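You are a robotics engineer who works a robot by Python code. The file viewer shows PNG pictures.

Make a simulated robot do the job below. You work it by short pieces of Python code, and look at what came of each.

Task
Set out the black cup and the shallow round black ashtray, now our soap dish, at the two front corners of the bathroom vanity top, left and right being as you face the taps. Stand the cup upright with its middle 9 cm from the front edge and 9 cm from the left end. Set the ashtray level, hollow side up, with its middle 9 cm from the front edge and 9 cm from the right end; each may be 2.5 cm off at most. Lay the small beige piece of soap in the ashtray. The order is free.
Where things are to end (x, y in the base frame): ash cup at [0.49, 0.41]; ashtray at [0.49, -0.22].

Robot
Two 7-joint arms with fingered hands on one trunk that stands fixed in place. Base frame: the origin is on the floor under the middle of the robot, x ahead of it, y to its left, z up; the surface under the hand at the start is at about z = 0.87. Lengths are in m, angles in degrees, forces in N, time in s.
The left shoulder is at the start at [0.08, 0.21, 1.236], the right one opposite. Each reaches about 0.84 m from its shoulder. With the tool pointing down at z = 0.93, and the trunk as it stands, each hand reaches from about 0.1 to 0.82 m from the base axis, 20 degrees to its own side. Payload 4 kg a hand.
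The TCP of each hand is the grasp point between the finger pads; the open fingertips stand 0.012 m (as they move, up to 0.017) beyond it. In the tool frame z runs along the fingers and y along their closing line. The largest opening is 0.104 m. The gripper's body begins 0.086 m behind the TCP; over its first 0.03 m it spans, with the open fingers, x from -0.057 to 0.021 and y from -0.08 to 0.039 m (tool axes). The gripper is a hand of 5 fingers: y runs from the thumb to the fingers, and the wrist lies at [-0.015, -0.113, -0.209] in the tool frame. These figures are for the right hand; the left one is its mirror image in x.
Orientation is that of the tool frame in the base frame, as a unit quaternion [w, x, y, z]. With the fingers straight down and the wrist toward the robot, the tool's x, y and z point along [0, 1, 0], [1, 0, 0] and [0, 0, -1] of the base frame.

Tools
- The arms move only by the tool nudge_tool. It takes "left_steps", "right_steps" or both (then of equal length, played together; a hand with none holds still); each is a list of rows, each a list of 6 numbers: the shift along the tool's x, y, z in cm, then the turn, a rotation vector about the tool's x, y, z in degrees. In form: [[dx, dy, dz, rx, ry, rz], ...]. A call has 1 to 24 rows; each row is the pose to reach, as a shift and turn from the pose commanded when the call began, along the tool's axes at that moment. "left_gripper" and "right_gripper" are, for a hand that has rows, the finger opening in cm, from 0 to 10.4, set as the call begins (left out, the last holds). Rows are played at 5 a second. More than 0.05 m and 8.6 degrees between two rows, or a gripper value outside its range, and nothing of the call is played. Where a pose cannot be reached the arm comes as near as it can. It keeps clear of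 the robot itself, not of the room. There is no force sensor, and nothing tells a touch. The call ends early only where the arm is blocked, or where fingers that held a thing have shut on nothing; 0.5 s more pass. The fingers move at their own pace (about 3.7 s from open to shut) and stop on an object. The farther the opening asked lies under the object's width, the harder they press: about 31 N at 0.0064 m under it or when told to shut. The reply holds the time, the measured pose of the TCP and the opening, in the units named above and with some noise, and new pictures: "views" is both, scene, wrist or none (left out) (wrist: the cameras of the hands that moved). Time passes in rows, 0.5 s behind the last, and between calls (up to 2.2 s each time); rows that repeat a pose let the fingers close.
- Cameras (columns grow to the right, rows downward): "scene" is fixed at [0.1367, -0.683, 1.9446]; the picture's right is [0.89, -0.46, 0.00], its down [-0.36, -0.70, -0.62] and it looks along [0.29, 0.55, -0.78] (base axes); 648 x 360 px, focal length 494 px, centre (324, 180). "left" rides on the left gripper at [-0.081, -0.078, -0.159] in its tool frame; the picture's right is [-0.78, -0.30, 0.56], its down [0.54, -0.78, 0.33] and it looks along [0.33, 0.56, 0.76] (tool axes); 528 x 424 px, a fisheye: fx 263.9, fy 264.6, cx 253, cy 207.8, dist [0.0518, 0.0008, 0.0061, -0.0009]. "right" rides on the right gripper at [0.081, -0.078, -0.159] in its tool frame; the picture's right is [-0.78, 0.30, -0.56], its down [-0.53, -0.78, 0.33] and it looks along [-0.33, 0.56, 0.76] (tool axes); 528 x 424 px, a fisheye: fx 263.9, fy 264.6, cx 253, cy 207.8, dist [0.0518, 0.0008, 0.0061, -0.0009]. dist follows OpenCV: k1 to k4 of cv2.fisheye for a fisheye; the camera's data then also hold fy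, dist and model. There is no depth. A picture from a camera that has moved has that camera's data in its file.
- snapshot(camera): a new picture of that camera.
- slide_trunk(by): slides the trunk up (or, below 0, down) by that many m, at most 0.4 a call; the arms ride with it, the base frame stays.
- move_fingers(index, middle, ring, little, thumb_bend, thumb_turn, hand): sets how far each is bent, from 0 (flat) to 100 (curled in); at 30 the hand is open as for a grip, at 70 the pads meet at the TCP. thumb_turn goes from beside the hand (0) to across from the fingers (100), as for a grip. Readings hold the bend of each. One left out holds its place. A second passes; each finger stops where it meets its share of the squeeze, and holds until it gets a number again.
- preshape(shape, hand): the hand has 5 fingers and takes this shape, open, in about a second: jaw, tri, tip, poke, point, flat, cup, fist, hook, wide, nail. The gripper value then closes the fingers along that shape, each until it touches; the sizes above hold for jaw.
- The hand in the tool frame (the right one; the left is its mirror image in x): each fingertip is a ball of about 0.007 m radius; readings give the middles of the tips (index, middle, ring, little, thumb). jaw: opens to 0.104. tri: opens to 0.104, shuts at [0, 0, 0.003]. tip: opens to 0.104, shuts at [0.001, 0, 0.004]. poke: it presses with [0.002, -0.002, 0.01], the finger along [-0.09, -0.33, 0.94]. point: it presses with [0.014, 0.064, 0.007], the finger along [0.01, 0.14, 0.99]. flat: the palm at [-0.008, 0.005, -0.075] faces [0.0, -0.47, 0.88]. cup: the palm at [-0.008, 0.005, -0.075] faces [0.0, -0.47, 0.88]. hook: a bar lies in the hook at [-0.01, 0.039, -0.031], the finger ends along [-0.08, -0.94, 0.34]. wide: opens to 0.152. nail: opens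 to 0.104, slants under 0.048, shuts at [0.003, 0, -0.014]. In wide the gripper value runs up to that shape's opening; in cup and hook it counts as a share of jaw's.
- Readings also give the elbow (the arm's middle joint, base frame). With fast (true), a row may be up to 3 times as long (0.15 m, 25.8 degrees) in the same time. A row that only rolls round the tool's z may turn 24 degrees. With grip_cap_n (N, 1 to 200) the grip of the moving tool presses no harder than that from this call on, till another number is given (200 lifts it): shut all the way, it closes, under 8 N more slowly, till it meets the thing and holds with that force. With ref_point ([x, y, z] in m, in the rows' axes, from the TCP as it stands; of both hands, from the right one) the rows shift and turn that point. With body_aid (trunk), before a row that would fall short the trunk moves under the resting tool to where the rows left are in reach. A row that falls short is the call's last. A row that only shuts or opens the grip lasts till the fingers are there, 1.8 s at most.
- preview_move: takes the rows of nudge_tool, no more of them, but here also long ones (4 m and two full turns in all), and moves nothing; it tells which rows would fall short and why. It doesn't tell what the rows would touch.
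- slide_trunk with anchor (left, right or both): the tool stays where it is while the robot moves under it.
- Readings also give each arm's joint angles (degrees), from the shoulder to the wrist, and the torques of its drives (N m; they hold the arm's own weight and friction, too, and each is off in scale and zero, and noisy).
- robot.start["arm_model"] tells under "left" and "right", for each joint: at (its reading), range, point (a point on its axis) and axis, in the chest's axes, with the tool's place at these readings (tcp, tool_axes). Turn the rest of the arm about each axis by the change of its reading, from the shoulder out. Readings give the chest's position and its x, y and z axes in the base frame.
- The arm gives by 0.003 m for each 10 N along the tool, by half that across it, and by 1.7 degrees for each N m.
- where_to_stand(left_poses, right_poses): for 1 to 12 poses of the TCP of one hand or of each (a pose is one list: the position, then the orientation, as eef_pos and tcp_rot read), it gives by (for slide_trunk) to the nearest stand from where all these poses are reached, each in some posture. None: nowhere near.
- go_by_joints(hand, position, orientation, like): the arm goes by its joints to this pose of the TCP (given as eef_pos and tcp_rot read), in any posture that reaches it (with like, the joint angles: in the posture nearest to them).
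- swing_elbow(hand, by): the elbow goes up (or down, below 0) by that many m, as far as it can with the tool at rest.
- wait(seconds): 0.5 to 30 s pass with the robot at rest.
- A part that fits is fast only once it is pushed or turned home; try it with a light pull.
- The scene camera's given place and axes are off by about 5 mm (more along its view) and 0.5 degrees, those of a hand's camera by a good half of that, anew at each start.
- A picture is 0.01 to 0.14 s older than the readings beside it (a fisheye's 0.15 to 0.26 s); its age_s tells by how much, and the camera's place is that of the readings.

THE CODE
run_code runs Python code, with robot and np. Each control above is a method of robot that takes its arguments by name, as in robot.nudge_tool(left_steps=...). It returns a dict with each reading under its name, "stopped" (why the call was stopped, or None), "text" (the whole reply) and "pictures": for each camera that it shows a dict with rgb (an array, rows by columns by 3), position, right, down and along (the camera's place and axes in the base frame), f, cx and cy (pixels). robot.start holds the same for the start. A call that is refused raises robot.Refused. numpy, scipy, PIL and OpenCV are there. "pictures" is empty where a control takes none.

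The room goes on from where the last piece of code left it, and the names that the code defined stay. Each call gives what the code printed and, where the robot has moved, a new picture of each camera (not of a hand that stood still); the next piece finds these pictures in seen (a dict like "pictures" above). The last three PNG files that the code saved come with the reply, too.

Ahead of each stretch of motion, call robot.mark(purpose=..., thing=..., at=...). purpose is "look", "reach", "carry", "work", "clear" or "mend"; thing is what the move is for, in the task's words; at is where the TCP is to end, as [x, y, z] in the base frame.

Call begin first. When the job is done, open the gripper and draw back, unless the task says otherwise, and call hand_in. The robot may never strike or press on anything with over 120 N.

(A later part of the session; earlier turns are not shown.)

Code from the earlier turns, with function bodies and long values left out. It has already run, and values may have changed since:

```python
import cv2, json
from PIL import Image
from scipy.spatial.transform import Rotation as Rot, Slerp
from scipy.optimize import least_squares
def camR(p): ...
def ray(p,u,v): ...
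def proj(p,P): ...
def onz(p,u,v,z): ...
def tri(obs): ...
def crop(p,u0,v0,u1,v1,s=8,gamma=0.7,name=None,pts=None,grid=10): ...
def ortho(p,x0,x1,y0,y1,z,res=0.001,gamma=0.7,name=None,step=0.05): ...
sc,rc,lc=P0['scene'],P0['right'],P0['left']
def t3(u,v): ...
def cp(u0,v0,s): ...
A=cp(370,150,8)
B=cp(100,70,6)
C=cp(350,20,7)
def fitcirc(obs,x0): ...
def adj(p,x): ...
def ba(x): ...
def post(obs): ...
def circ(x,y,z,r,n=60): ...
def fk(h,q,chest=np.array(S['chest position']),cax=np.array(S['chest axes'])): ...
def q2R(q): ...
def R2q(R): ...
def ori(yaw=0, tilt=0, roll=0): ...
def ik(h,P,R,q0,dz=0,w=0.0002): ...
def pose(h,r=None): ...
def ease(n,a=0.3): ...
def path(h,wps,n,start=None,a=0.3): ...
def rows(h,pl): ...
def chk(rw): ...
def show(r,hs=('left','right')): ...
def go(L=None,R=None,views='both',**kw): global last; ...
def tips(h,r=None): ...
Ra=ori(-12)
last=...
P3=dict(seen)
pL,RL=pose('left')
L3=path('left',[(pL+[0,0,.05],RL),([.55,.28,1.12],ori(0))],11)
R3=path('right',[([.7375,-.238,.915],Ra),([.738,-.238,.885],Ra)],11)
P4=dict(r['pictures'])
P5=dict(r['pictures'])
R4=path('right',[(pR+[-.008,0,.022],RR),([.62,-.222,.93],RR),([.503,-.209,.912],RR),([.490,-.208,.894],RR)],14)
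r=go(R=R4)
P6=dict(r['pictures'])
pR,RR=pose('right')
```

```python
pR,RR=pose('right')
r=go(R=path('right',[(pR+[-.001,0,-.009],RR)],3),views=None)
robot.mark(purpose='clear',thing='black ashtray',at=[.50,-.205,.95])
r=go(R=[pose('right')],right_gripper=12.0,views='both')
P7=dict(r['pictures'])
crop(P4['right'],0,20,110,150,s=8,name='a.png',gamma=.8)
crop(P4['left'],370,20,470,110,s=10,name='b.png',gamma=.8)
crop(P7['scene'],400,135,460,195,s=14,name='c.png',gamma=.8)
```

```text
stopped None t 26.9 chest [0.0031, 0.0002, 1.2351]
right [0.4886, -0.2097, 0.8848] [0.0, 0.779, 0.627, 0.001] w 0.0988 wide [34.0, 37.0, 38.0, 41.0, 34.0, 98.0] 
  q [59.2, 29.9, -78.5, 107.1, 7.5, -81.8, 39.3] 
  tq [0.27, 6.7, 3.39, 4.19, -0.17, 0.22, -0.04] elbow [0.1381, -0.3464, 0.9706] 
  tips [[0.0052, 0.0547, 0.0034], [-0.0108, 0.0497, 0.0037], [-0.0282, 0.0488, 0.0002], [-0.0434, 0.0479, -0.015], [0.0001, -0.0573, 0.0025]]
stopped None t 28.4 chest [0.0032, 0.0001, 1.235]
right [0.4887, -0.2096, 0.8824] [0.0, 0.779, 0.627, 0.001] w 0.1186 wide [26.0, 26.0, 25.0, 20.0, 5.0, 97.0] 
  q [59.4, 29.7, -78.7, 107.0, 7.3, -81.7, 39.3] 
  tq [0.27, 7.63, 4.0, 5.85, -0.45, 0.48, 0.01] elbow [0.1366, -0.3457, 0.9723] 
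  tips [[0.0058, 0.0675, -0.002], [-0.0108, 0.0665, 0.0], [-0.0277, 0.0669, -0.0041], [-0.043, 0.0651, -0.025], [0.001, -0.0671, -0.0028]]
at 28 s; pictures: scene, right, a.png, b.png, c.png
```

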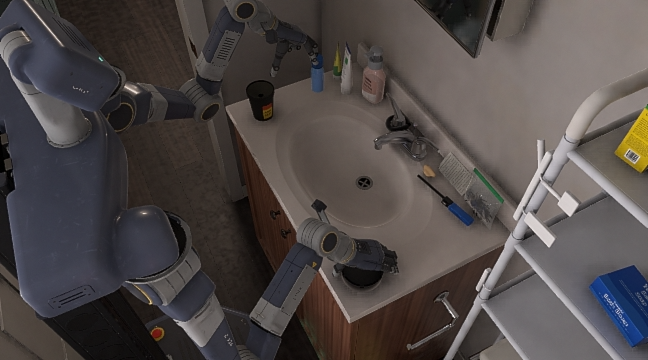

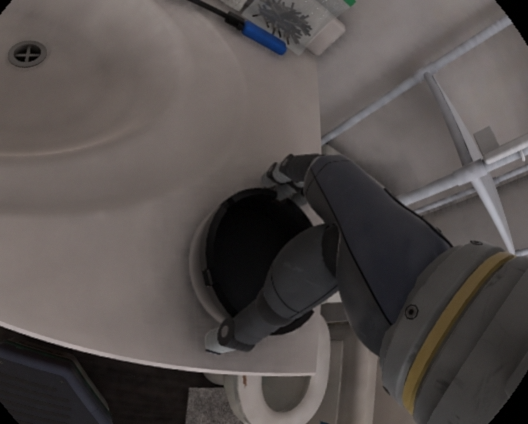

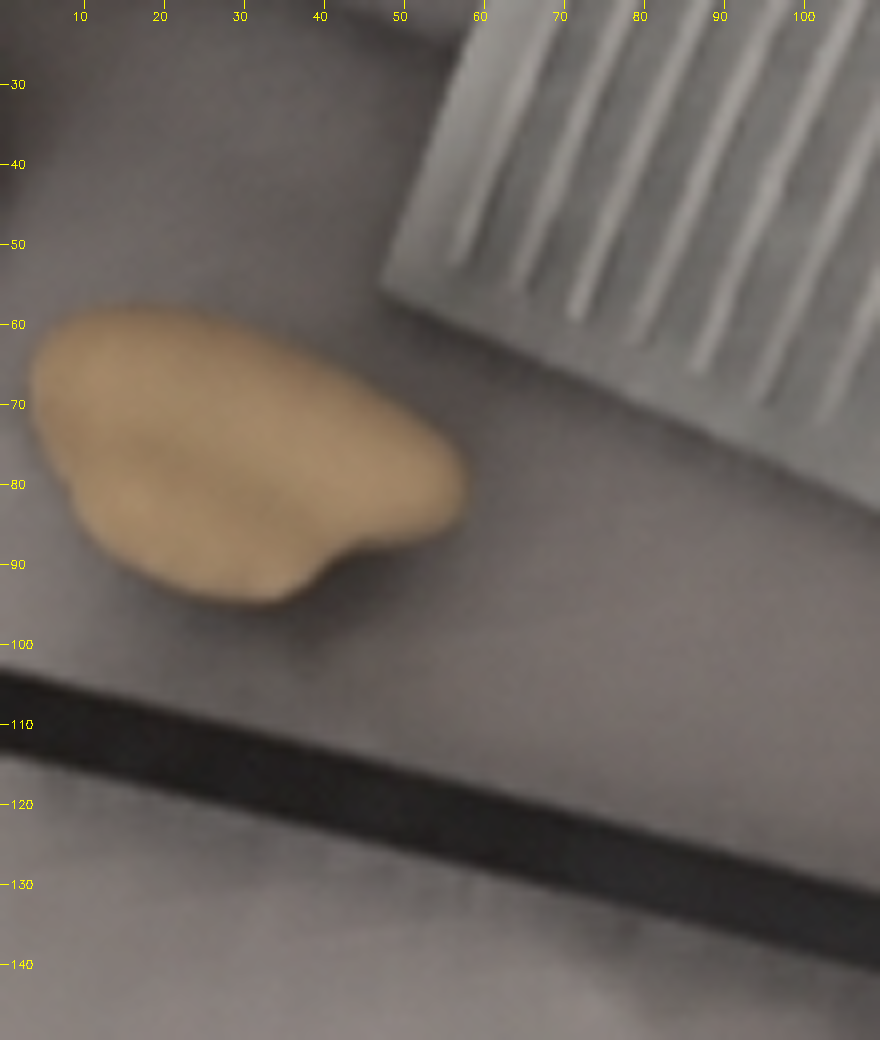

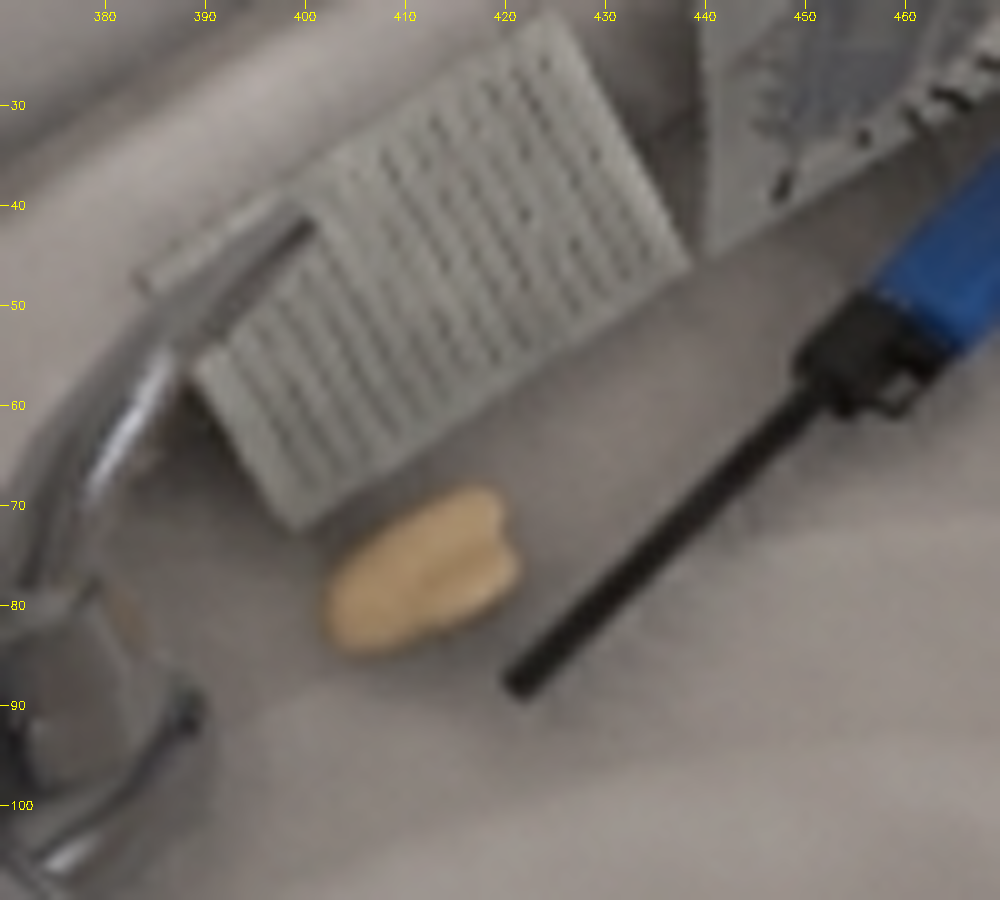

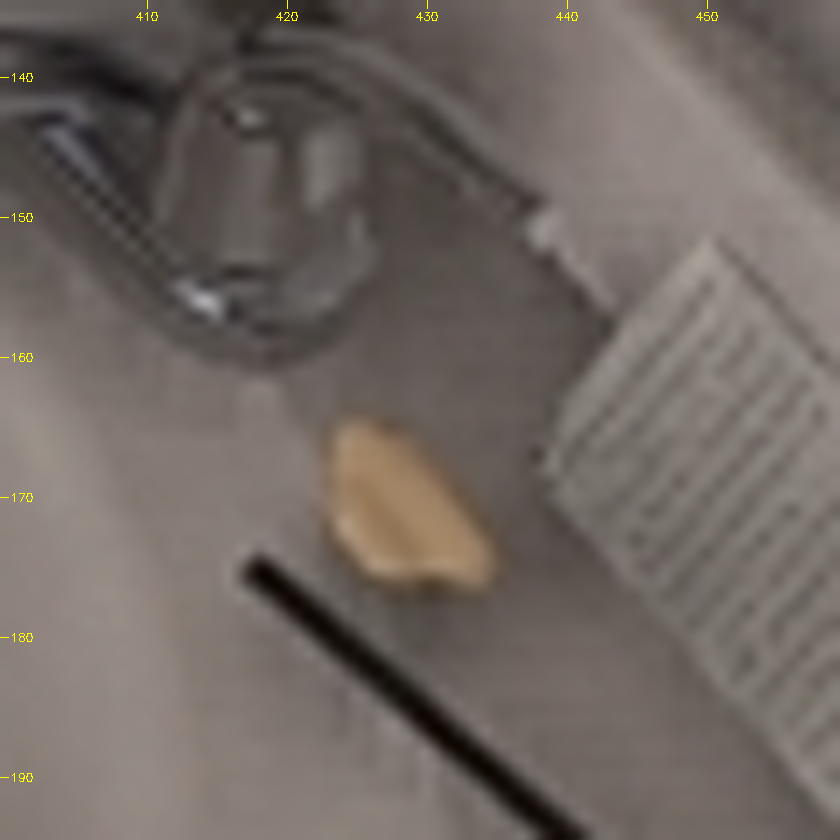

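```python
crop(P3['right'],100,50,320,220,s=5,name='a.png',gamma=.8)
crop(P4['right'],100,0,390,200,s=4,name='b.png',gamma=.8)
crop(rc,30,0,160,120,s=8,name='c.png',gamma=.8)
```

```text
at 28 s; pictures: a.png, b.png, c.png
```

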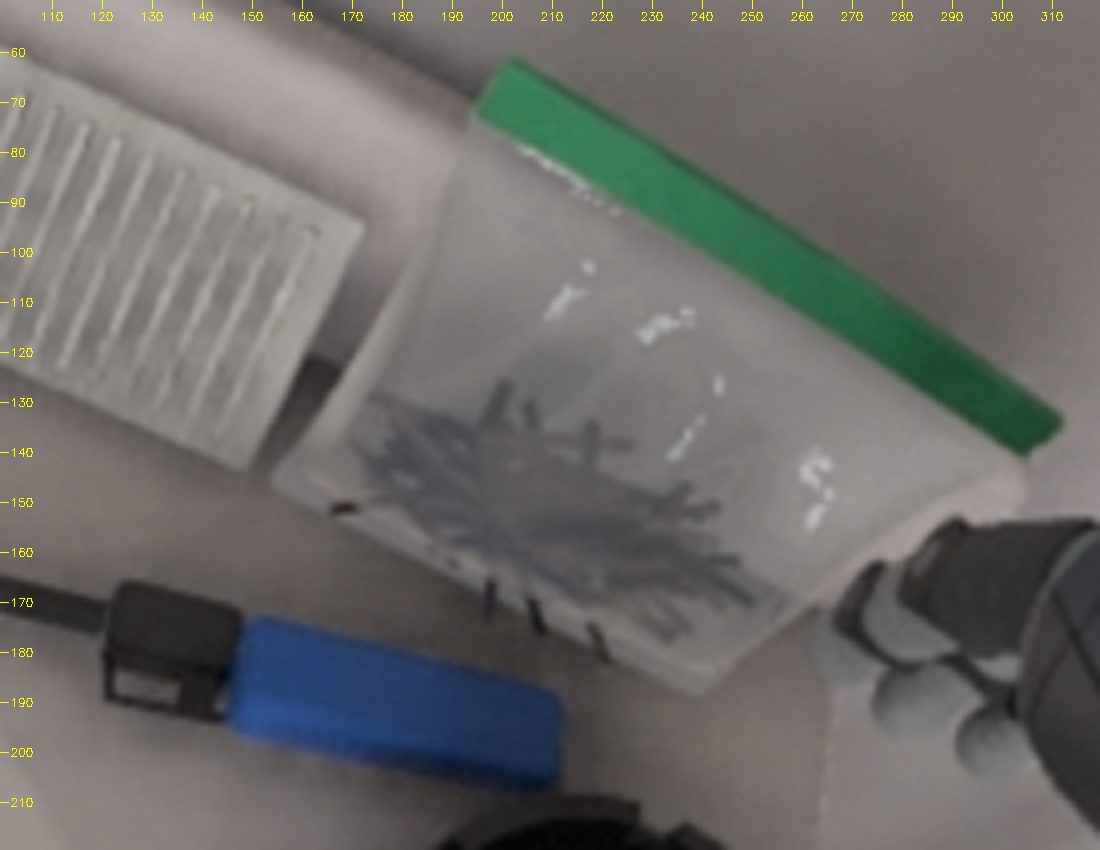

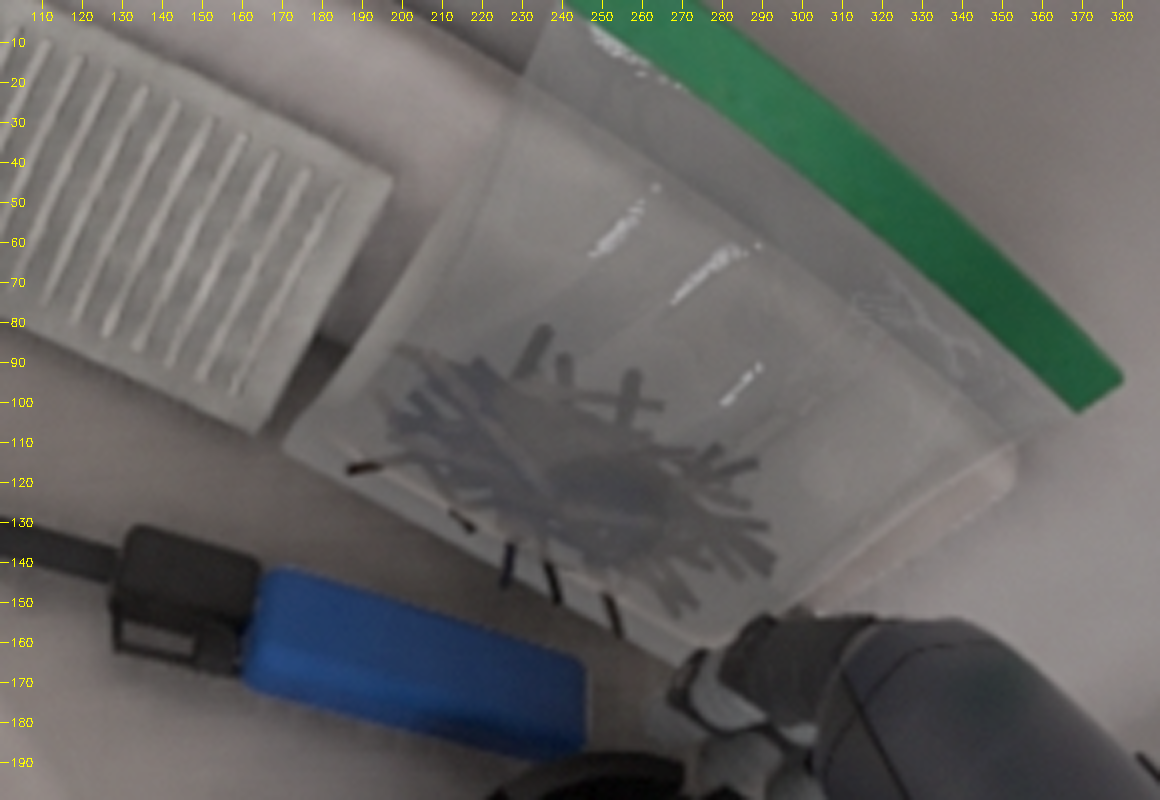

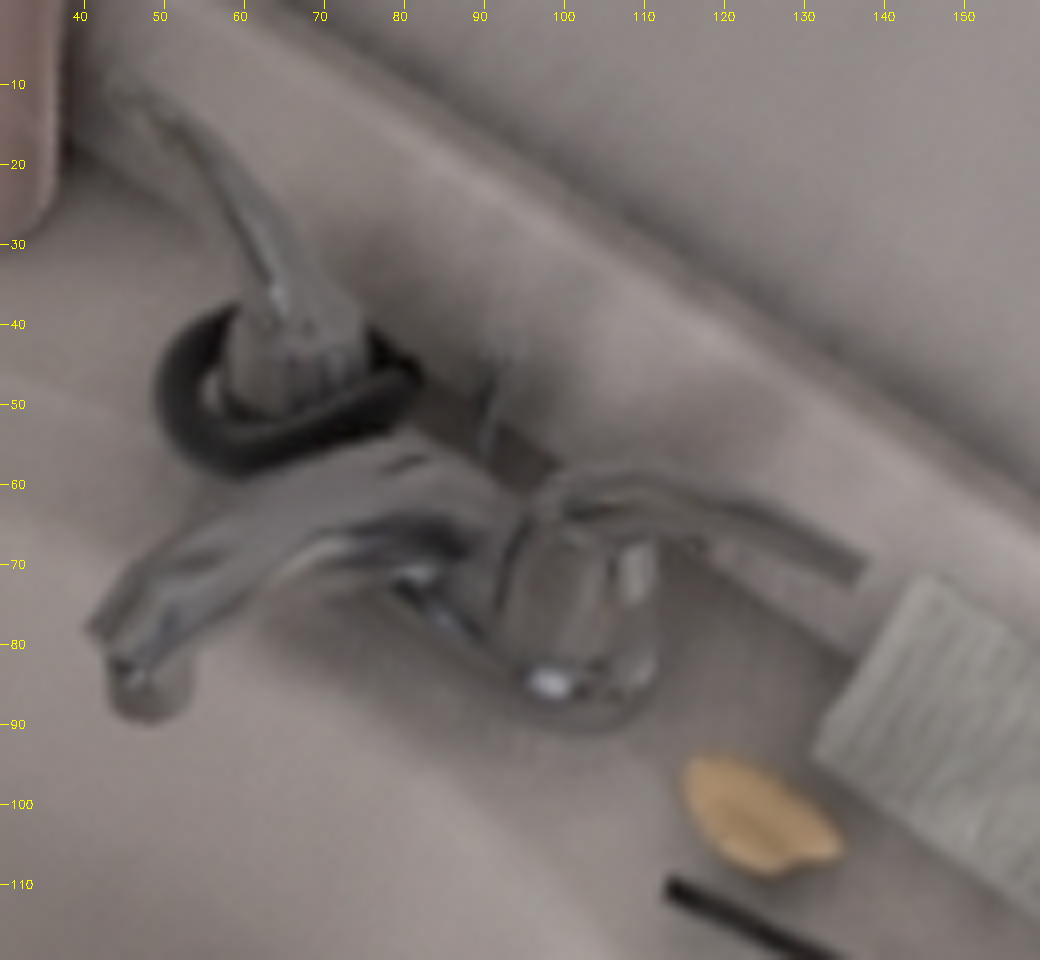

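```python
a3=cp(0,20,7);b3=cp(100,50,5);a4=cp(0,20,8);b4=cp(100,0,4);l4=cp(370,20,10);s7=cp(400,135,14);r0=cp(30,0,8);s1=cp(350,130,7)
V={'s':sc,'r0':rc,'l0':lc,'r3':P3['right'],'r4':P4['right'],'l4':P4['left']}
F={'BL':{'s':s7(540,488),'r0':r0(812,752),'l0':C(187,598),'r3':a3(396,580),'r4':a4(378,287),'l4':l4(295,532)},
'BR':{'s':s1(783,462),'r0':B(436,320),'l0':C(481,404),'r3':b3(246,471),'r4':b4(258,434),'l4':l4(692,264)},
'TL':{'s':s7(708,240),'r0':r0(921,572),'l0':C(80,430),'r3':a3(530,203),'l4':l4(135,272)},
'TR':{'r0':B(523,188),'l0':C(384,228),'r3':b3(364,223),'r4':b4(392,178)},
'rod':{'s':s7(250,563),'r0':r0(668,885),'l0':C(326,726),'r3':a3(155,907),'l4':l4(512,692)},
'handle':{'s':s7(543,228),'r0':r0(866,574),'l0':C(180,414),'r3':a3(372,217),'l4':l4(303,212)},
'pin':{'s':A(768,402),'r0':B(486,345),'l0':C(545,350),'r3':b3(343,509),'r4':b4(364,468),'l4':l4(782,187)},
'pin4':{'r0':B(587,430),'l0':C(675,281),'r3':b3(536,616),'r4':b4(553,582),'l4':l4(953,98)},
'gL':{'s':A(835,152),'r0':B(581,112),'l0':C(439,66),'r3':b3(494,86)},
'gR':{'s':A(1066,415),'r0':B(858,332),'r3':b3(1044,439),'r4':b4(1101,396)},
'trig':{'l0':C(614,505),'r3':b3(148,690),'r4':b4(158,642),'l4':l4(897,391)}}
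names=list(V); fn=list(F)
X0=np.array([tri([(V[k],*uv) for k,uv in F[f].items()])[0] for f in fn])
sig={k:np.r_[[.0025]*3,[.35]*3] for k in V}; sig['s']=np.r_[[.005]*3,[.5]*3]
def ba(x):
    cams={k:adj(V[k],x[6*i:6*i+6]*sig[k]) for i,k in enumerate(names)}; X=X0+x[6*len(names):].reshape(-1,3)*.003
    r=list(x[:6*len(names)])
    for j,f in enumerate(fn):
        for k,uv in F[f].items(): r+=list((proj(cams[k],X[j])-uv)/.4)
    return r
s=least_squares(ba,np.zeros(6*len(names)+3*len(fn)),loss='soft_l1');print(s.cost)
VC={k:adj(V[k],s.x[6*i:6*i+6]*sig[k]) for i,k in enumerate(names)}
LM=dict(zip(fn,X0+s.x[36:].reshape(-1,3)*.003))
for f in LM: print(f,LM[f])
for i,k in enumerate(names): print(k,s.x[6*i:6*i+6]*sig[k])
def soapcont(p,c=(.81,-.03,.875),w=45,up=4):
    u,v=proj(p,np.array(c)).astype(int); u0,v0=max(u-w,0),max(v-w,0)
    im=cv2.resize(p['rgb'][v0:v+w,u0:u+w].astype(np.float32),None,fx=up,fy=up,interpolation=cv2.INTER_CUBIC)
    d=cv2.GaussianBlur(im[...,0]-im[...,2],(0,0),1.5); th=(np.median(d)+np.percentile(d[d>d.max()*.7],50))/2
    cs,_=cv2.findContours((d>th).astype(np.uint8),cv2.RETR_EXTERNAL,cv2.CHAIN_APPROX_NONE); c=max(cs,key=cv2.contourArea)[:,0,:]
    c=c[::max(1,len(c)//50)]; return (c+.5)/up-.5+[u0,v0]
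SC={k:np.array([ray(VC[k],*uv) for uv in soapcont(VC[k])]) for k in VC}
def eld(o,D,e):
    Rz=Rot.from_euler('z',e[6]).as_matrix(); o2=(o-e[:3])@Rz/e[3:6]; D2=D@Rz/e[3:6]; D2/=np.linalg.norm(D2,axis=1)[:,None]
    c=o2-(D2@o2)[:,None]*D2; n=np.linalg.norm(c,axis=1); return (n-1)/np.linalg.norm(c/n[:,None]/e[3:6],axis=1)
def fe(x): return np.concatenate([np.minimum(eld(VC[k]['position'],SC[k],x[:7]),eld(VC[k]['position'],SC[k],x[7:]))*(2 if k in('r3','r4') else 1) for k in VC])*1000
s=least_squares(fe,[.815,-.03,.874,.011,.025,.006,0,.803,-.033,.875,.008,.017,.004,0],x_scale=[.001]*6+[.1]+[.001]*6+[.1]);EL=s.x.reshape(2,7);print(EL,np.std(s.fun))
```

```text
21.2877901982176
BL [ 0.8423 -0.0275  0.8722]
BR [ 0.8424 -0.1406  0.8722]
TL [ 0.8773 -0.0267  0.9205]
TR [ 0.8755 -0.1398  0.9223]
rod [ 0.7756 -0.0279  0.8769]
handle [ 0.8249 -0.0343  0.958 ]
pin [ 0.8364 -0.1629  0.8833]
pin4 [ 0.8316 -0.2105  0.8834]
gL [ 0.8455 -0.1472  0.9896]
gR [ 0.8408 -0.261   0.9899]
trig [ 0.7834 -0.1396  0.8753]
s [ 0.0004 -0.0024 -0.0008  0.4146 -0.1111 -0.422 ]
r0 [-0.     -0.0009 -0.0004  0.043   0.0008 -0.0778]
l0 [-0.0011 -0.0001  0.0016 -0.3898 -0.0417  0.1234]
r3 [-0.0007  0.0025  0.0007 -0.0308 -0.0602 -0.0596]
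r4 [ 0.0016  0.0009 -0.0009 -0.1104  0.1712 -0.1699]
l4 [ 0.0003 -0.0013 -0.0006 -0.256   0.0774  0.    ]
[[ 0.8104 -0.033   0.8812  0.0083  0.0233  0.008   0.0799]
 [ 0.8053 -0.0305  0.882   0.0108  0.0193 -0.01   -0.2904]] 0.7346691079543851
at 28 s; pictures: none, as the robot has not moved
```

```python
def eld2(o,D,e):
    Rz=Rot.from_rotvec(e[6:9]).as_matrix(); o2=(o-e[:3])@Rz/e[3:6]; D2=D@Rz/e[3:6]; D2/=np.linalg.norm(D2,axis=1)[:,None]
    c=o2-(D2@o2)[:,None]*D2; n=np.linalg.norm(c,axis=1); return (n-1)/np.linalg.norm(c/n[:,None]/e[3:6],axis=1)
def fe(x):
    r=[]
    for i,k in enumerate(VC):
        o=VC[k]['position']+x[18+3*i:21+3*i]; r.append(np.minimum(eld2(o,SC[k],x[:9]),eld2(o,SC[k],x[9:18]))*(2 if k in('r3','r4') else 1)*1000)
    return np.r_[np.concatenate(r),x[18:]*1000]
best=None;rng=np.random.default_rng(0)
for t in range(6):
    x0=np.r_[.812,-.032,.879,.011,.025,.006,0,0,0,.801,-.034,.88,.008,.017,.004,0,0,0,np.zeros(18)]; x0[:3]+=rng.normal(0,.001,3);x0[9:12]+=rng.normal(0,.001,3)
    s=least_squares(fe,x0,x_scale=([.001]*6+[.1]*3)*2+[.001]*18,max_nfev=60)
    if best is None or s.cost<best.cost: best=s
EL=best.x[:18].reshape(2,9);print(EL,np.std(best.fun),best.x[18:].reshape(-1,3))
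ims=[ortho(VC[k],.755,.865,-.09,.03,.879,res=.0003,step=.01,gamma=.8) for k in VC]
Image.fromarray(np.vstack([np.hstack(ims[:3]),np.hstack(ims[3:])])).save('a.png')
# backsplash foot line -> counter height
for z in(.866,.87,.874): print(z,onz(VC['r3'],*a3(430,385),z),onz(VC['r4'],*b4(335,343),z),onz(VC['s'],*A(1060,585),z),onz(VC['r0'],*B(775,480),z))
```

```text
[[ 0.8092 -0.0337  0.8834  0.008   0.0231 -0.      0.0503 -0.5699  0.0527]
 [ 0.8046 -0.03    0.8809  0.0102  0.0202 -0.     -0.0829 -0.1511 -0.3235]] 0.5571497972786787 [[-0.0002 -0.0003 -0.0003]
 [ 0.0005 -0.0004 -0.    ]
 [-0.0001 -0.0007  0.0004]
 [ 0.      0.0006 -0.0004]
 [-0.0003  0.0009 -0.0002]
 [ 0.0001 -0.0002  0.0005]]
0.866 [ 0.8856 -0.0064  0.866 ] [ 0.8871 -0.1473  0.866 ] [ 0.8853 -0.2586  0.866 ] [ 0.8829 -0.2845  0.866 ]
0.87 [ 0.8822 -0.0086  0.87  ] [ 0.8825 -0.1471  0.87  ] [ 0.8825 -0.2602  0.87  ] [ 0.8791 -0.2838  0.87  ]
0.874 [ 0.8787 -0.0107  0.874 ] [ 0.8778 -0.147   0.874 ] [ 0.8797 -0.2618  0.874 ] [ 0.8753 -0.283   0.874 ]
at 28 s; pictures: a.png
```

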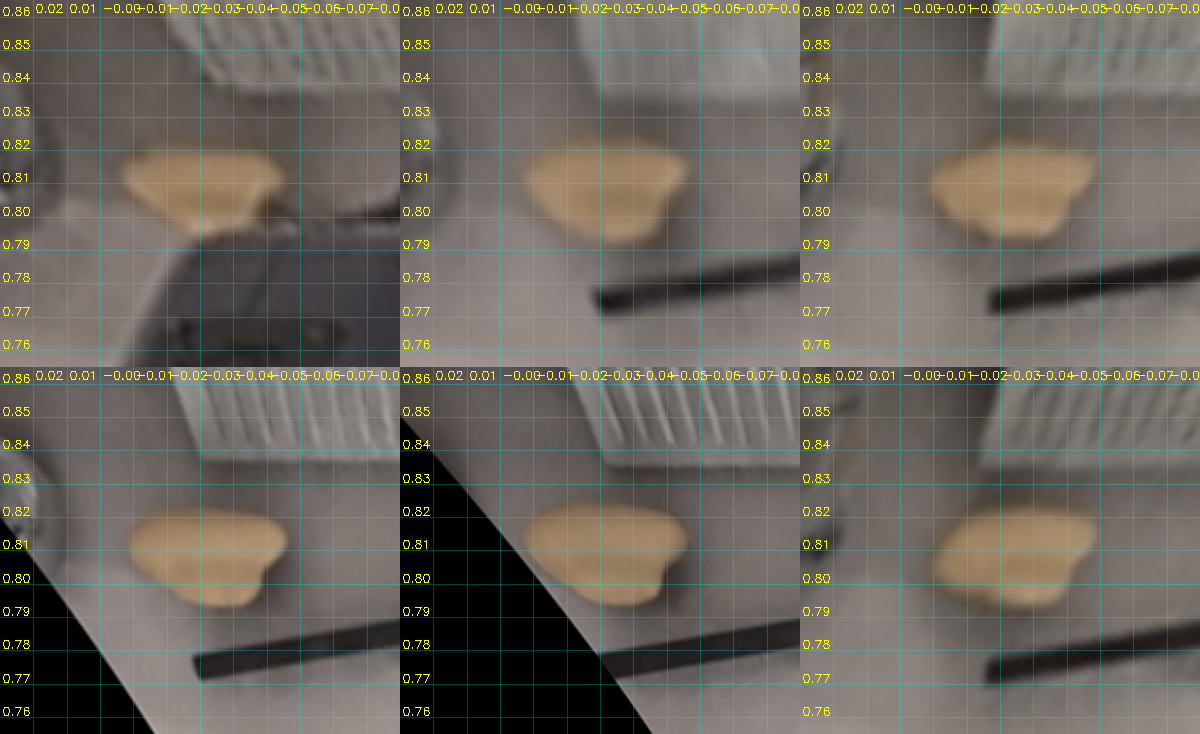

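```python
G=np.array([.808,-.0335,.882])
qn=np.array(last['right_joint angles'])
for o in[(-12,5,32),(-15,5,32),(-15,3,35),(-15,7,30)]:
    Rs=ori(*o)
    print(o,'handle in tool',Rs.T@(LM['handle']-G),'cardBL',Rs.T@(LM['BL']-G))
    for dz in(-.10,-.13):
        k=ik('right',G-[.003,0,0],Rs,qn,dz);print('  ',dz,k[0].round(),round(k[1],4),round(k[2],1),k[3][3],k[3][5])
Rs=ori(-14,5,32)
print(robot.where_to_stand(right_poses=[list(map(float,G))+R2q(Rs)])['text'])
pR,RR=pose('right')
R5=path('right',[(pR+[0,0,.04],RR),([.60,-.16,1.01],ori(-13,2,12)),([.745,-.065,1.07],Rs)],16)
print(chk(rows('right',R5)));print(robot.preview_move(right_steps=rows('right',R5))['text'])
```

```text
(-12, 5, 32) handle in tool [ 0.0417  0.0233 -0.0615] cardBL [0.0044 0.0314 0.0175]
   -0.1 [ -3.  75. -42.  17.  50. -36.  30.] 0.0001 0.0 [ 0.3652 -0.2109  1.0407] [ 0.6542 -0.1278  1.041 ]
   -0.13 [ -1.  76. -43.  20.  48. -40.  33.] 0.0001 0.0 [ 0.3679 -0.217   1.0194] [ 0.6542 -0.1278  1.041 ]
(-15, 5, 32) handle in tool [ 0.0424  0.0231 -0.061 ] cardBL [0.0058 0.0306 0.0184]
   -0.1 [ -2.  74. -45.  20.  45. -36.  39.] 0.0001 0.0 [ 0.3641 -0.2142  1.0374] [ 0.6494 -0.1198  1.041 ]
   -0.13 [ -1.  76. -45.  23.  44. -40.  41.] 0.0 0.0 [ 0.3669 -0.2196  1.0165] [ 0.6494 -0.1198  1.0409]
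(-15, 3, 35) handle in tool [ 0.046   0.0205 -0.0593] cardBL [0.0055 0.031  0.0178]
   -0.1 [ -2.  74. -42.  18.  49. -36.  35.] 0.0001 0.0 [ 0.3642 -0.2133  1.0377] [ 0.6529 -0.1297  1.0386]
   -0.13 [ -1.  76. -43.  21.  48. -40.  38.] 0.0 0.0 [ 0.3668 -0.2193  1.0163] [ 0.653  -0.1297  1.0386]
(-15, 7, 30) handle in tool [ 0.0399  0.0257 -0.0617] cardBL [0.006  0.0302 0.0191]
   -0.1 [ -2.  73. -48.  22.  42. -36.  43.] 0.0 0.0 [ 0.3632 -0.2166  1.0352] [ 0.6452 -0.1124  1.0406]
   -0.13 [ -1.  75. -47.  25.  41. -40.  44.] 0.0 0.0 [ 0.3662 -0.2214  1.0146] [ 0.6452 -0.1124  1.0406]
by: None
(np.float64(3.56), np.float64(3.32))
every row is in reach
right fingertips at the last pose, as now bent (base frame): [[0.811, -0.076, 1.08], [0.808, -0.09, 1.069], [0.805, -0.106, 1.064], [0.796, -0.128, 1.073], [0.68, -0.048, 1.067]]
at 28 s; pictures: scene
```

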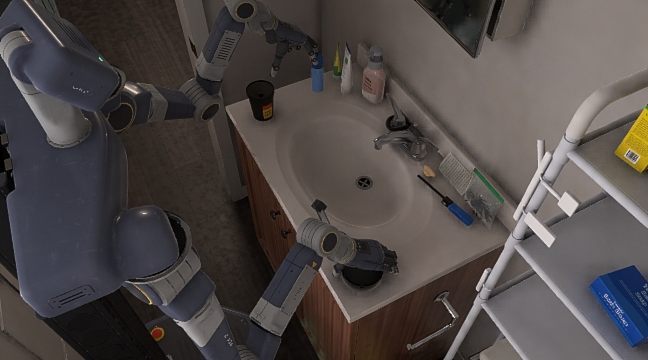

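```python
for o in[(-14,5,32),(-15,7,30),(-15,10,30),(-20,7,32),(-20,10,32),(-15,14,30),(-15,18,30),(-25,7,35)]:
    Rs_=ori(*o); k=ik('right',G-[.003,0,0],Rs_,qn,-.14)
    print(o,robot.where_to_stand(right_poses=[list(map(float,G))+R2q(Rs_)])['text'],k[0].round())
print(robot.preview_move(right_steps=rows('right',R5+[(G,Rs)]))['text'])
# same pose relative to a trunk 0.14 lower
for o in[(-14,5,32),(-17,7,32)]:
  for dx in(0,.005,.01):
    print(o,dx,robot.preview_move(right_steps=rows('right',R5+[(G+[-.02,0,.16],ori(*o)),(G+[dx,0,.14],ori(*o))]))['text'].split('\n')[0])
```

```text
(-14, 5, 32) by: None [ -1.  76. -44.  23.  46. -41.  39.]
(-15, 7, 30) by: None [ -0.  76. -47.  25.  41. -41.  44.]
(-15, 10, 30) by: -0.2 [  1.  74. -49.  30.  38. -40.  48.]
(-20, 7, 32) by: -0.2 [  0.  74. -49.  29.  35. -42.  55.]
(-20, 10, 32) by: -0.2 [  1.  73. -51.  33.  32. -40.  59.]
(-15, 14, 30) by: -0.2 [  3.  72. -52.  34.  33. -37.  52.]
(-15, 18, 30) by: -0.2 [  4.  70. -53.  38.  28. -34.  57.]
(-25, 7, 35) by: -0.2 [  1.  73. -50.  33.  29. -42.  66.]
right hand would fall short: row 17 (row 17: joint 4 at its end (1 is at the shoulder); short by 0.019 m and 0.0 degrees; the last pose is in reach with the trunk moved by -0.05 m; with body_aid the robot looks for a place from which the rows are in reach)
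right fingertips at the last pose, as now bent (base frame): [[0.873, -0.045, 0.892], [0.871, -0.058, 0.881], [0.867, -0.075, 0.876], [0.859, -0.097, 0.885], [0.743, -0.017, 0.879]]
(-14, 5, 32) 0 every row is in reach
(-14, 5, 32) 0.005 every row is in reach
(-14, 5, 32) 0.01 every row is in reach
(-17, 7, 32) 0 every row is in reach
(-17, 7, 32) 0.005 every row is in reach
(-17, 7, 32) 0.01 every row is in reach
at 28 s; pictures: scene
```

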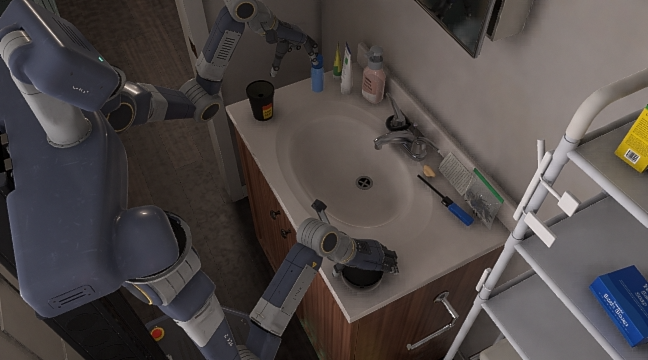

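```python
Rs=ori(-15,6,32)
pR,RR=pose('right')
R5=path('right',[(pR+[0,0,.04],RR),([.60,-.16,1.01],ori(-13,2,12)),([.742,-.065,1.07],Rs)],16)
robot.mark(purpose='reach',thing='beige piece of soap',at=[.808,-.033,.882])
r=go(R=R5,right_gripper=12.0,views=None)
last=robot.preshape(shape='tip',hand='right'); show(last,['right'])
if r['stopped'] is None:
    last=robot.slide_trunk(by=-.13); show(last)
```

```text
stopped None t 32.2 chest [0.0041, 0.0012, 1.2346]
right [0.7411, -0.0625, 1.0718] [-0.13, 0.753, 0.597, 0.245] w 0.1207 wide [26.0, 26.0, 25.0, 20.0, 1.0, 98.0] 
  q [12.3, 66.9, -42.3, 58.4, 34.3, -60.3, 50.6] 
  tq [0.74, 17.57, 4.67, 5.43, -0.24, 0.84, -0.06] elbow [0.3399, -0.2822, 1.1043] 
  tips [[0.0058, 0.0675, -0.002], [-0.0108, 0.0665, 0.0], [-0.0277, 0.0669, -0.0041], [-0.043, 0.0651, -0.025], [-0.0006, -0.0677, -0.0029]]
stopped None t 33.1 chest [0.004, 0.0012, 1.2346]
right [0.7408, -0.0629, 1.0714] [-0.13, 0.753, 0.597, 0.245] w 0.0908 tip [32.0, 92.0, 92.0, 93.0, 34.0, 97.0] 
  q [12.4, 66.8, -42.3, 58.5, 34.2, -60.4, 50.6] 
  tq [0.42, 18.09, 4.87, 5.13, -0.12, 0.75, -0.04] elbow [0.3399, -0.2822, 1.1043] 
  tips [[-0.0004, 0.058, 0.0017], [-0.0094, -0.0044, -0.0457], [-0.0233, -0.0072, -0.0504], [-0.0376, -0.0084, -0.0572], [0.0, -0.0602, 0.0014]]
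stopped None t 35.3 chest [0.0031, 0.0008, 1.105]
left [0.5506, 0.279, 0.9916] [0.001, 0.707, 0.707, 0.0] w 0.1019 tri [30.0, 30.0, 95.0, 96.0, 32.0, 97.0] 
  q [28.5, 59.7, -19.8, 95.1, 26.6, -111.8, 6.7] 
  tq [1.16, 13.19, 1.57, 1.86, -0.04, 1.04, -0.34] elbow [0.2948, 0.3331, 0.9364] 
  tips [[-0.0096, 0.0586, 0.0031], [0.0088, 0.0589, 0.0037], [0.0253, -0.006, -0.0563], [0.036, -0.0081, -0.0616], [-0.0001, -0.0597, 0.0007]]
right [0.74, -0.0638, 0.9412] [-0.129, 0.752, 0.597, 0.246] w 0.0915 tip [32.0, 93.0, 95.0, 96.0, 33.0, 97.0] 
  q [12.7, 67.3, -43.2, 58.5, 34.9, -60.2, 51.1] 
  tq [0.39, 17.36, 4.73, 4.78, -0.2, 0.79, -0.04] elbow [0.3416, -0.2821, 0.9761] 
  tips [[-0.0004, 0.058, 0.0017], [-0.0094, -0.0039, -0.0475], [-0.0247, -0.0073, -0.0563], [-0.0375, -0.0079, -0.0617], [-0.0001, -0.0598, 0.0025]]
at 35 s; pictures: scene, right, left
```

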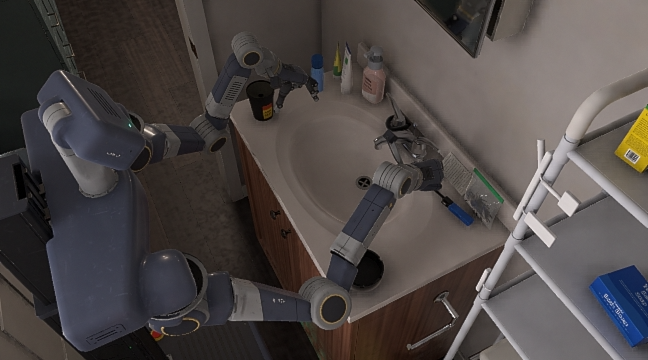

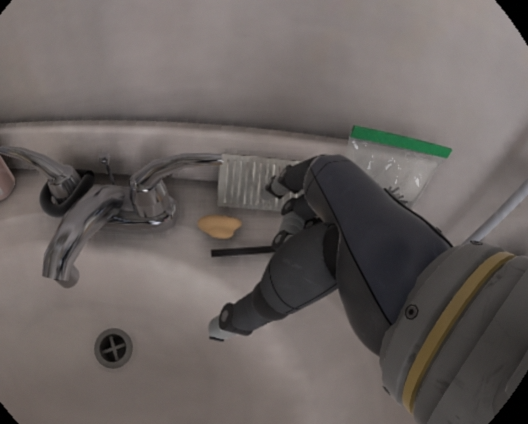

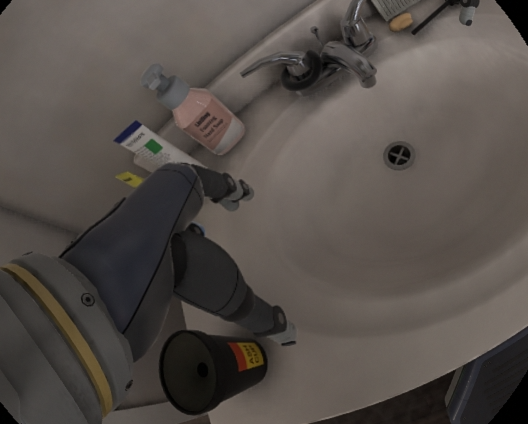

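```python
P8=dict(seen); r8=last
so=np.array([[.7935,-.036,.879],[.822,-.033,.879],[.811,-.008,.879],[.812,-.056,.879]])
pts=np.vstack([list(LM.values()),so,tips('right')])
crop(P8['right'],170,135,340,350,s=6,name='a.png',pts=pts,gamma=.7)
crop(P8['left'],340,0,500,70,s=8,name='b.png',pts=pts,gamma=.7)
```

```text
at 35 s; pictures: a.png, b.png
```

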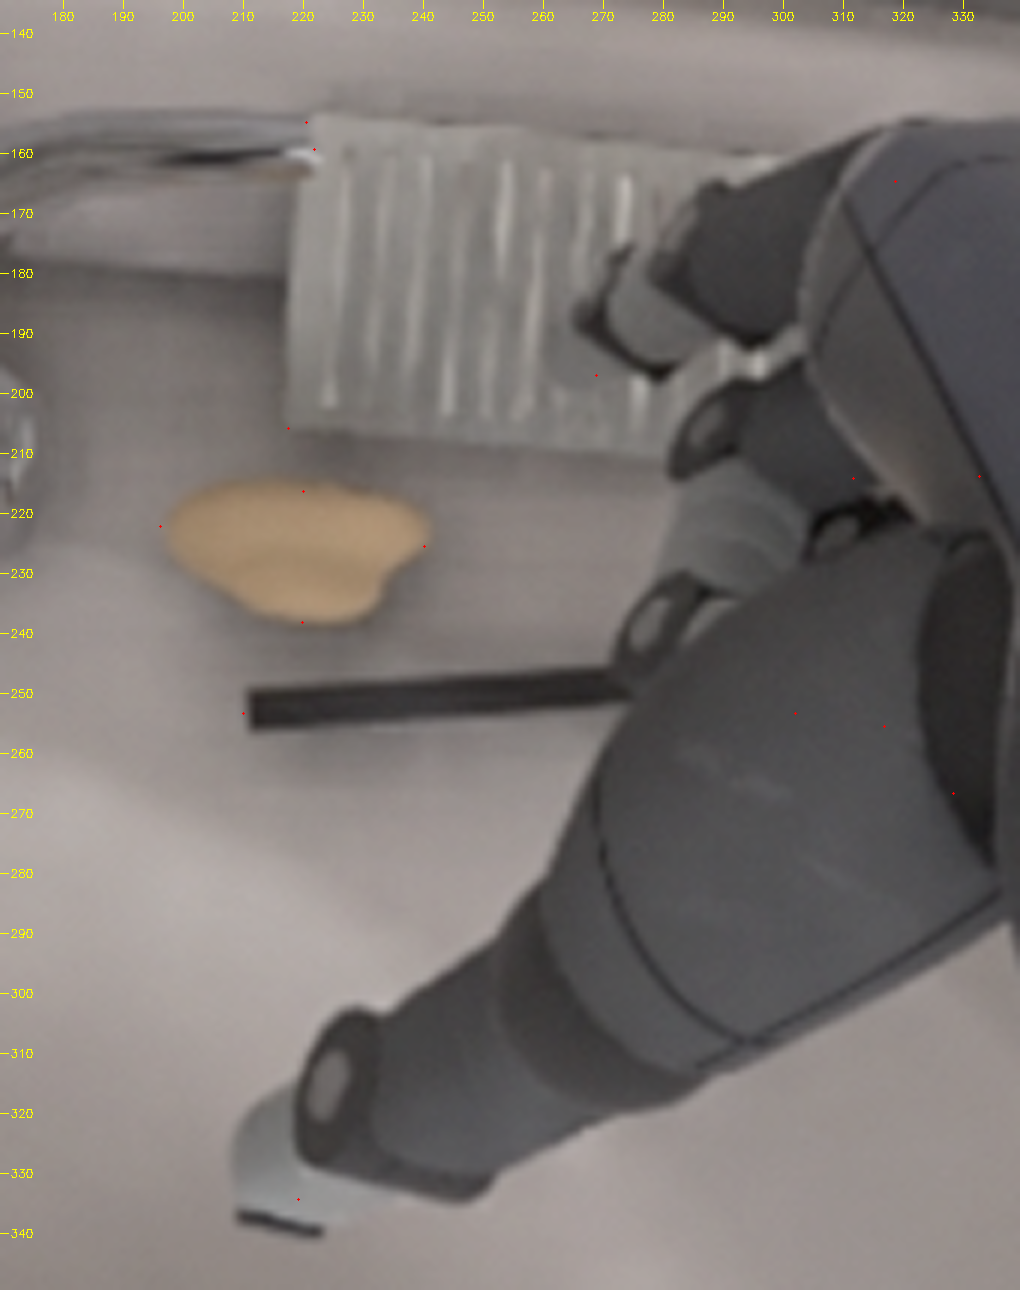

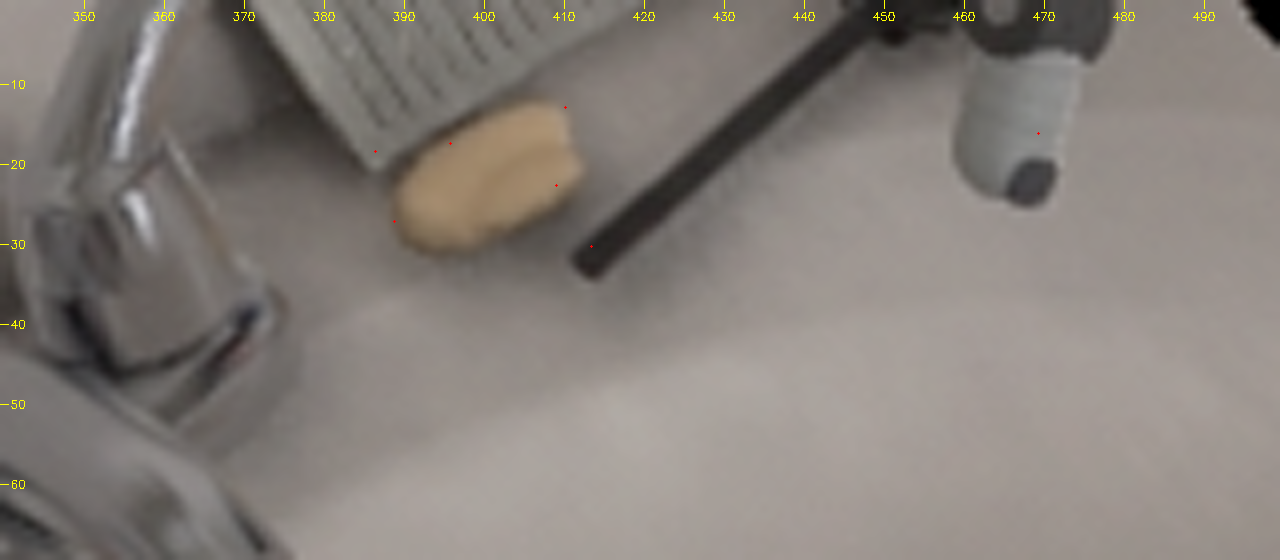

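```python
R6=path('right',[([.785,-.052,.925],Rs),([.805,-.041,.902],Rs)],12)
print([round(float((R.T@(LM['handle']-p))[0]),3) for p,R in R6])
r=go(R=R6,right_gripper=3.9,grip_cap_n=18)
P9=dict(r['pictures']); r9=r
print(tips('right'))
pts=np.vstack([list(LM.values()),so,tips('right')])
crop(P9['right'],190,135,340,330,s=6,name='a.png',pts=pts,gamma=.7)
crop(P9['left'],350,0,470,60,s=10,name='b.png',pts=pts,gamma=.7)
```

```text
[0.047, 0.046, 0.044, 0.042, 0.041, 0.04, 0.039, 0.038, 0.038, 0.038, 0.038, 0.038]
stopped None t 40.0 chest [0.0035, 0.0011, 1.105]
right [0.807, -0.0408, 0.9012] [-0.127, 0.753, 0.594, 0.25] w 0.0378 tip [55.0, 93.0, 95.0, 96.0, 55.0, 100.0] 
  q [0.6, 74.6, -40.1, 28.0, 38.7, -43.6, 41.8] 
  tq [0.47, 20.55, 2.9, 6.05, -0.1, 0.8, -0.01] elbow [0.3651, -0.2259, 1.0093] 
  tips [[0.0001, 0.0258, 0.0043], [-0.0091, -0.0034, -0.0465], [-0.0247, -0.0073, -0.0563], [-0.0375, -0.0079, -0.0617], [0.0002, -0.0282, 0.0034]]
[[ 0.8327 -0.0453  0.9004]
 [ 0.7917 -0.0702  0.9352]
 [ 0.7831 -0.087   0.9348]
 [ 0.7792 -0.1001  0.9325]
 [ 0.7807 -0.0316  0.8955]]
Traceback (most recent call last):
  File "code26", line 9, in <module>
    crop(P9['left'],350,0,470,60,s=10,name='b.png',pts=pts,gamma=.7)
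         ~~^^^^^^^^
KeyError: 'left'
at 40 s; pictures: scene, right, a.png
```

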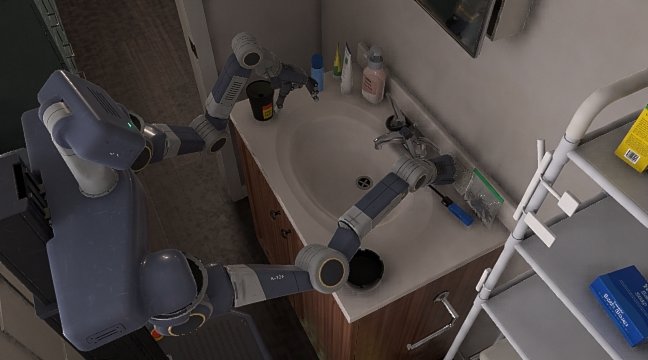

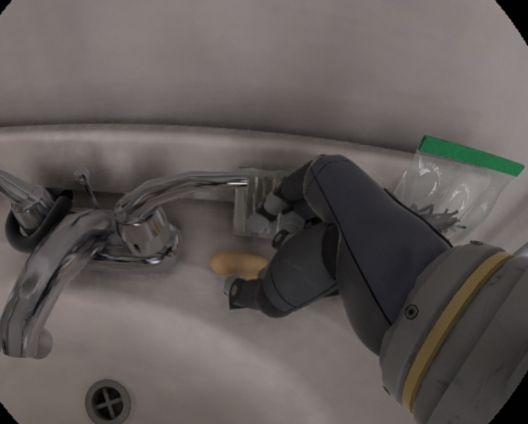

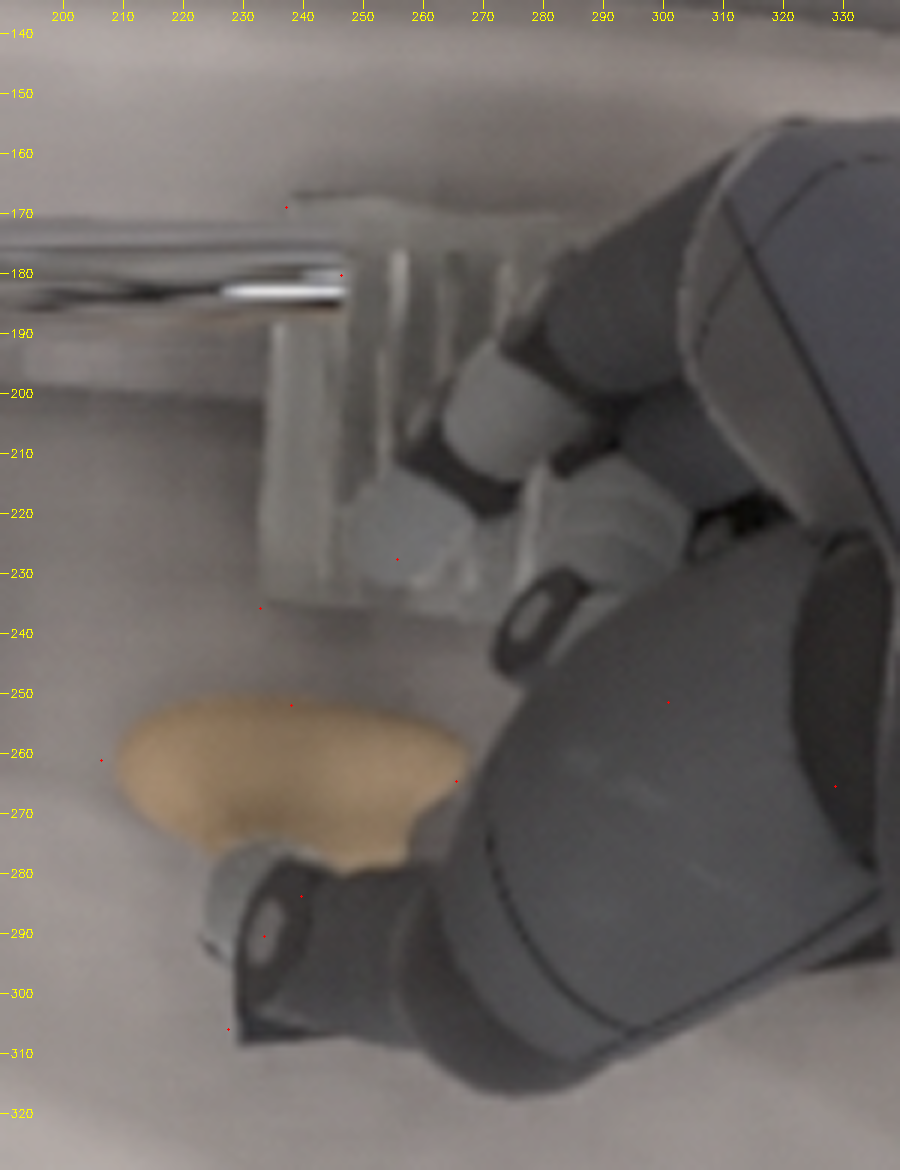

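```python
P9['left']=robot.snapshot(camera='left')['pictures']['left']
crop(P9['left'],350,0,470,60,s=10,name='b.png',pts=pts,gamma=.7)
a8=cp(170,135,6);l8=cp(340,0,8);a9=cp(190,135,6)
V.update(r8=P8['right'],l8=P8['left'],r9=P9['right'])
F['BL'].update(r8=a8(286,428),l8=l8(372,170),r9=a9(260,602))
F['TL'].update(r8=a8(313,114),r9=a9(292,198))
F['rod'].update(r8=a8(247,711),l8=l8(580,268),r9=a9(238,1022))
F['handle'].update(r8=a8(318,148),r9=a9(345,274))
F['drain']={'r0':t3(123,418),'l0':t3(1137,652),'r8':(113.3,348.3),'l8':(399.3,155.5),'r9':(108.3,403),'l4':(404,186.5)}
names=list(V); fn=list(F); n6=6*len(names)
X0=np.array([tri([(V[k],*uv) for k,uv in F[f].items()])[0] for f in fn])
sig={k:np.r_[[.0025]*3,[.35]*3] for k in V}; sig['s']=np.r_[[.005]*3,[.5]*3]
s=least_squares(ba,np.zeros(n6+3*len(fn)),loss='soft_l1');print(s.cost)
VC={k:adj(V[k],s.x[6*i:6*i+6]*sig[k]) for i,k in enumerate(names)}
LM=dict(zip(fn,X0+s.x[n6:].reshape(-1,3)*.003))
for f in LM: print(f,LM[f])
for i,k in enumerate(names): print(k,s.x[6*i:6*i+6]*sig[k])
x9=s.x[n6-6:n6]*sig['r9']; c9=np.array(V['r9']['position'])
print('tips in map',(Rot.from_rotvec(np.radians(x9[3:])).apply(tips('right')-c9)+c9+x9[:3])[[0,4]])
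ims=[ortho(VC[k],.755,.865,-.09,.03,.879,res=.0003,step=.01,gamma=.8) for k in ('r3','r4','l4','r8','l8','r9')]
Image.fromarray(np.vstack([np.hstack(ims[:3]),np.hstack(ims[3:])])).save('a.png')
```

```text
29.209870033903695
BL [ 0.8426 -0.0271  0.8716]
BR [ 0.8427 -0.1407  0.8717]
TL [ 0.8774 -0.027   0.9206]
TR [ 0.8756 -0.1399  0.922 ]
rod [ 0.7759 -0.0281  0.8762]
handle [ 0.8251 -0.0342  0.9573]
pin [ 0.8367 -0.163   0.8827]
pin4 [ 0.832  -0.2108  0.8829]
gL [ 0.8456 -0.1474  0.9893]
gR [ 0.8409 -0.2612  0.9897]
trig [ 0.7836 -0.1398  0.8747]
drain [0.6839 0.0962 0.7576]
s [ 0.0002 -0.0023 -0.0009  0.3953 -0.1267 -0.4205]
r0 [-0.0002 -0.0012 -0.0003  0.0013  0.0004 -0.0196]
l0 [-0.0012 -0.      0.0011 -0.361  -0.0947  0.072 ]
r3 [-0.0009  0.0023  0.0003 -0.0241 -0.14   -0.0287]
r4 [ 0.0015  0.0006 -0.001  -0.0822  0.1852 -0.1016]
l4 [-0.     -0.0011 -0.0005 -0.2658  0.0973  0.0403]
r8 [ 0.0006  0.001  -0.0015 -0.0611 -0.0189 -0.05  ]
l8 [-0.0001 -0.0011  0.0016 -0.1095 -0.1704 -0.119 ]
r9 [ 0.0004  0.0005  0.0006  0.0364  0.4336 -0.052 ]
tips in map [[ 0.8318 -0.0448  0.9001]
 [ 0.7798 -0.031   0.8955]]
at 40 s; pictures: b.png, a.png
```

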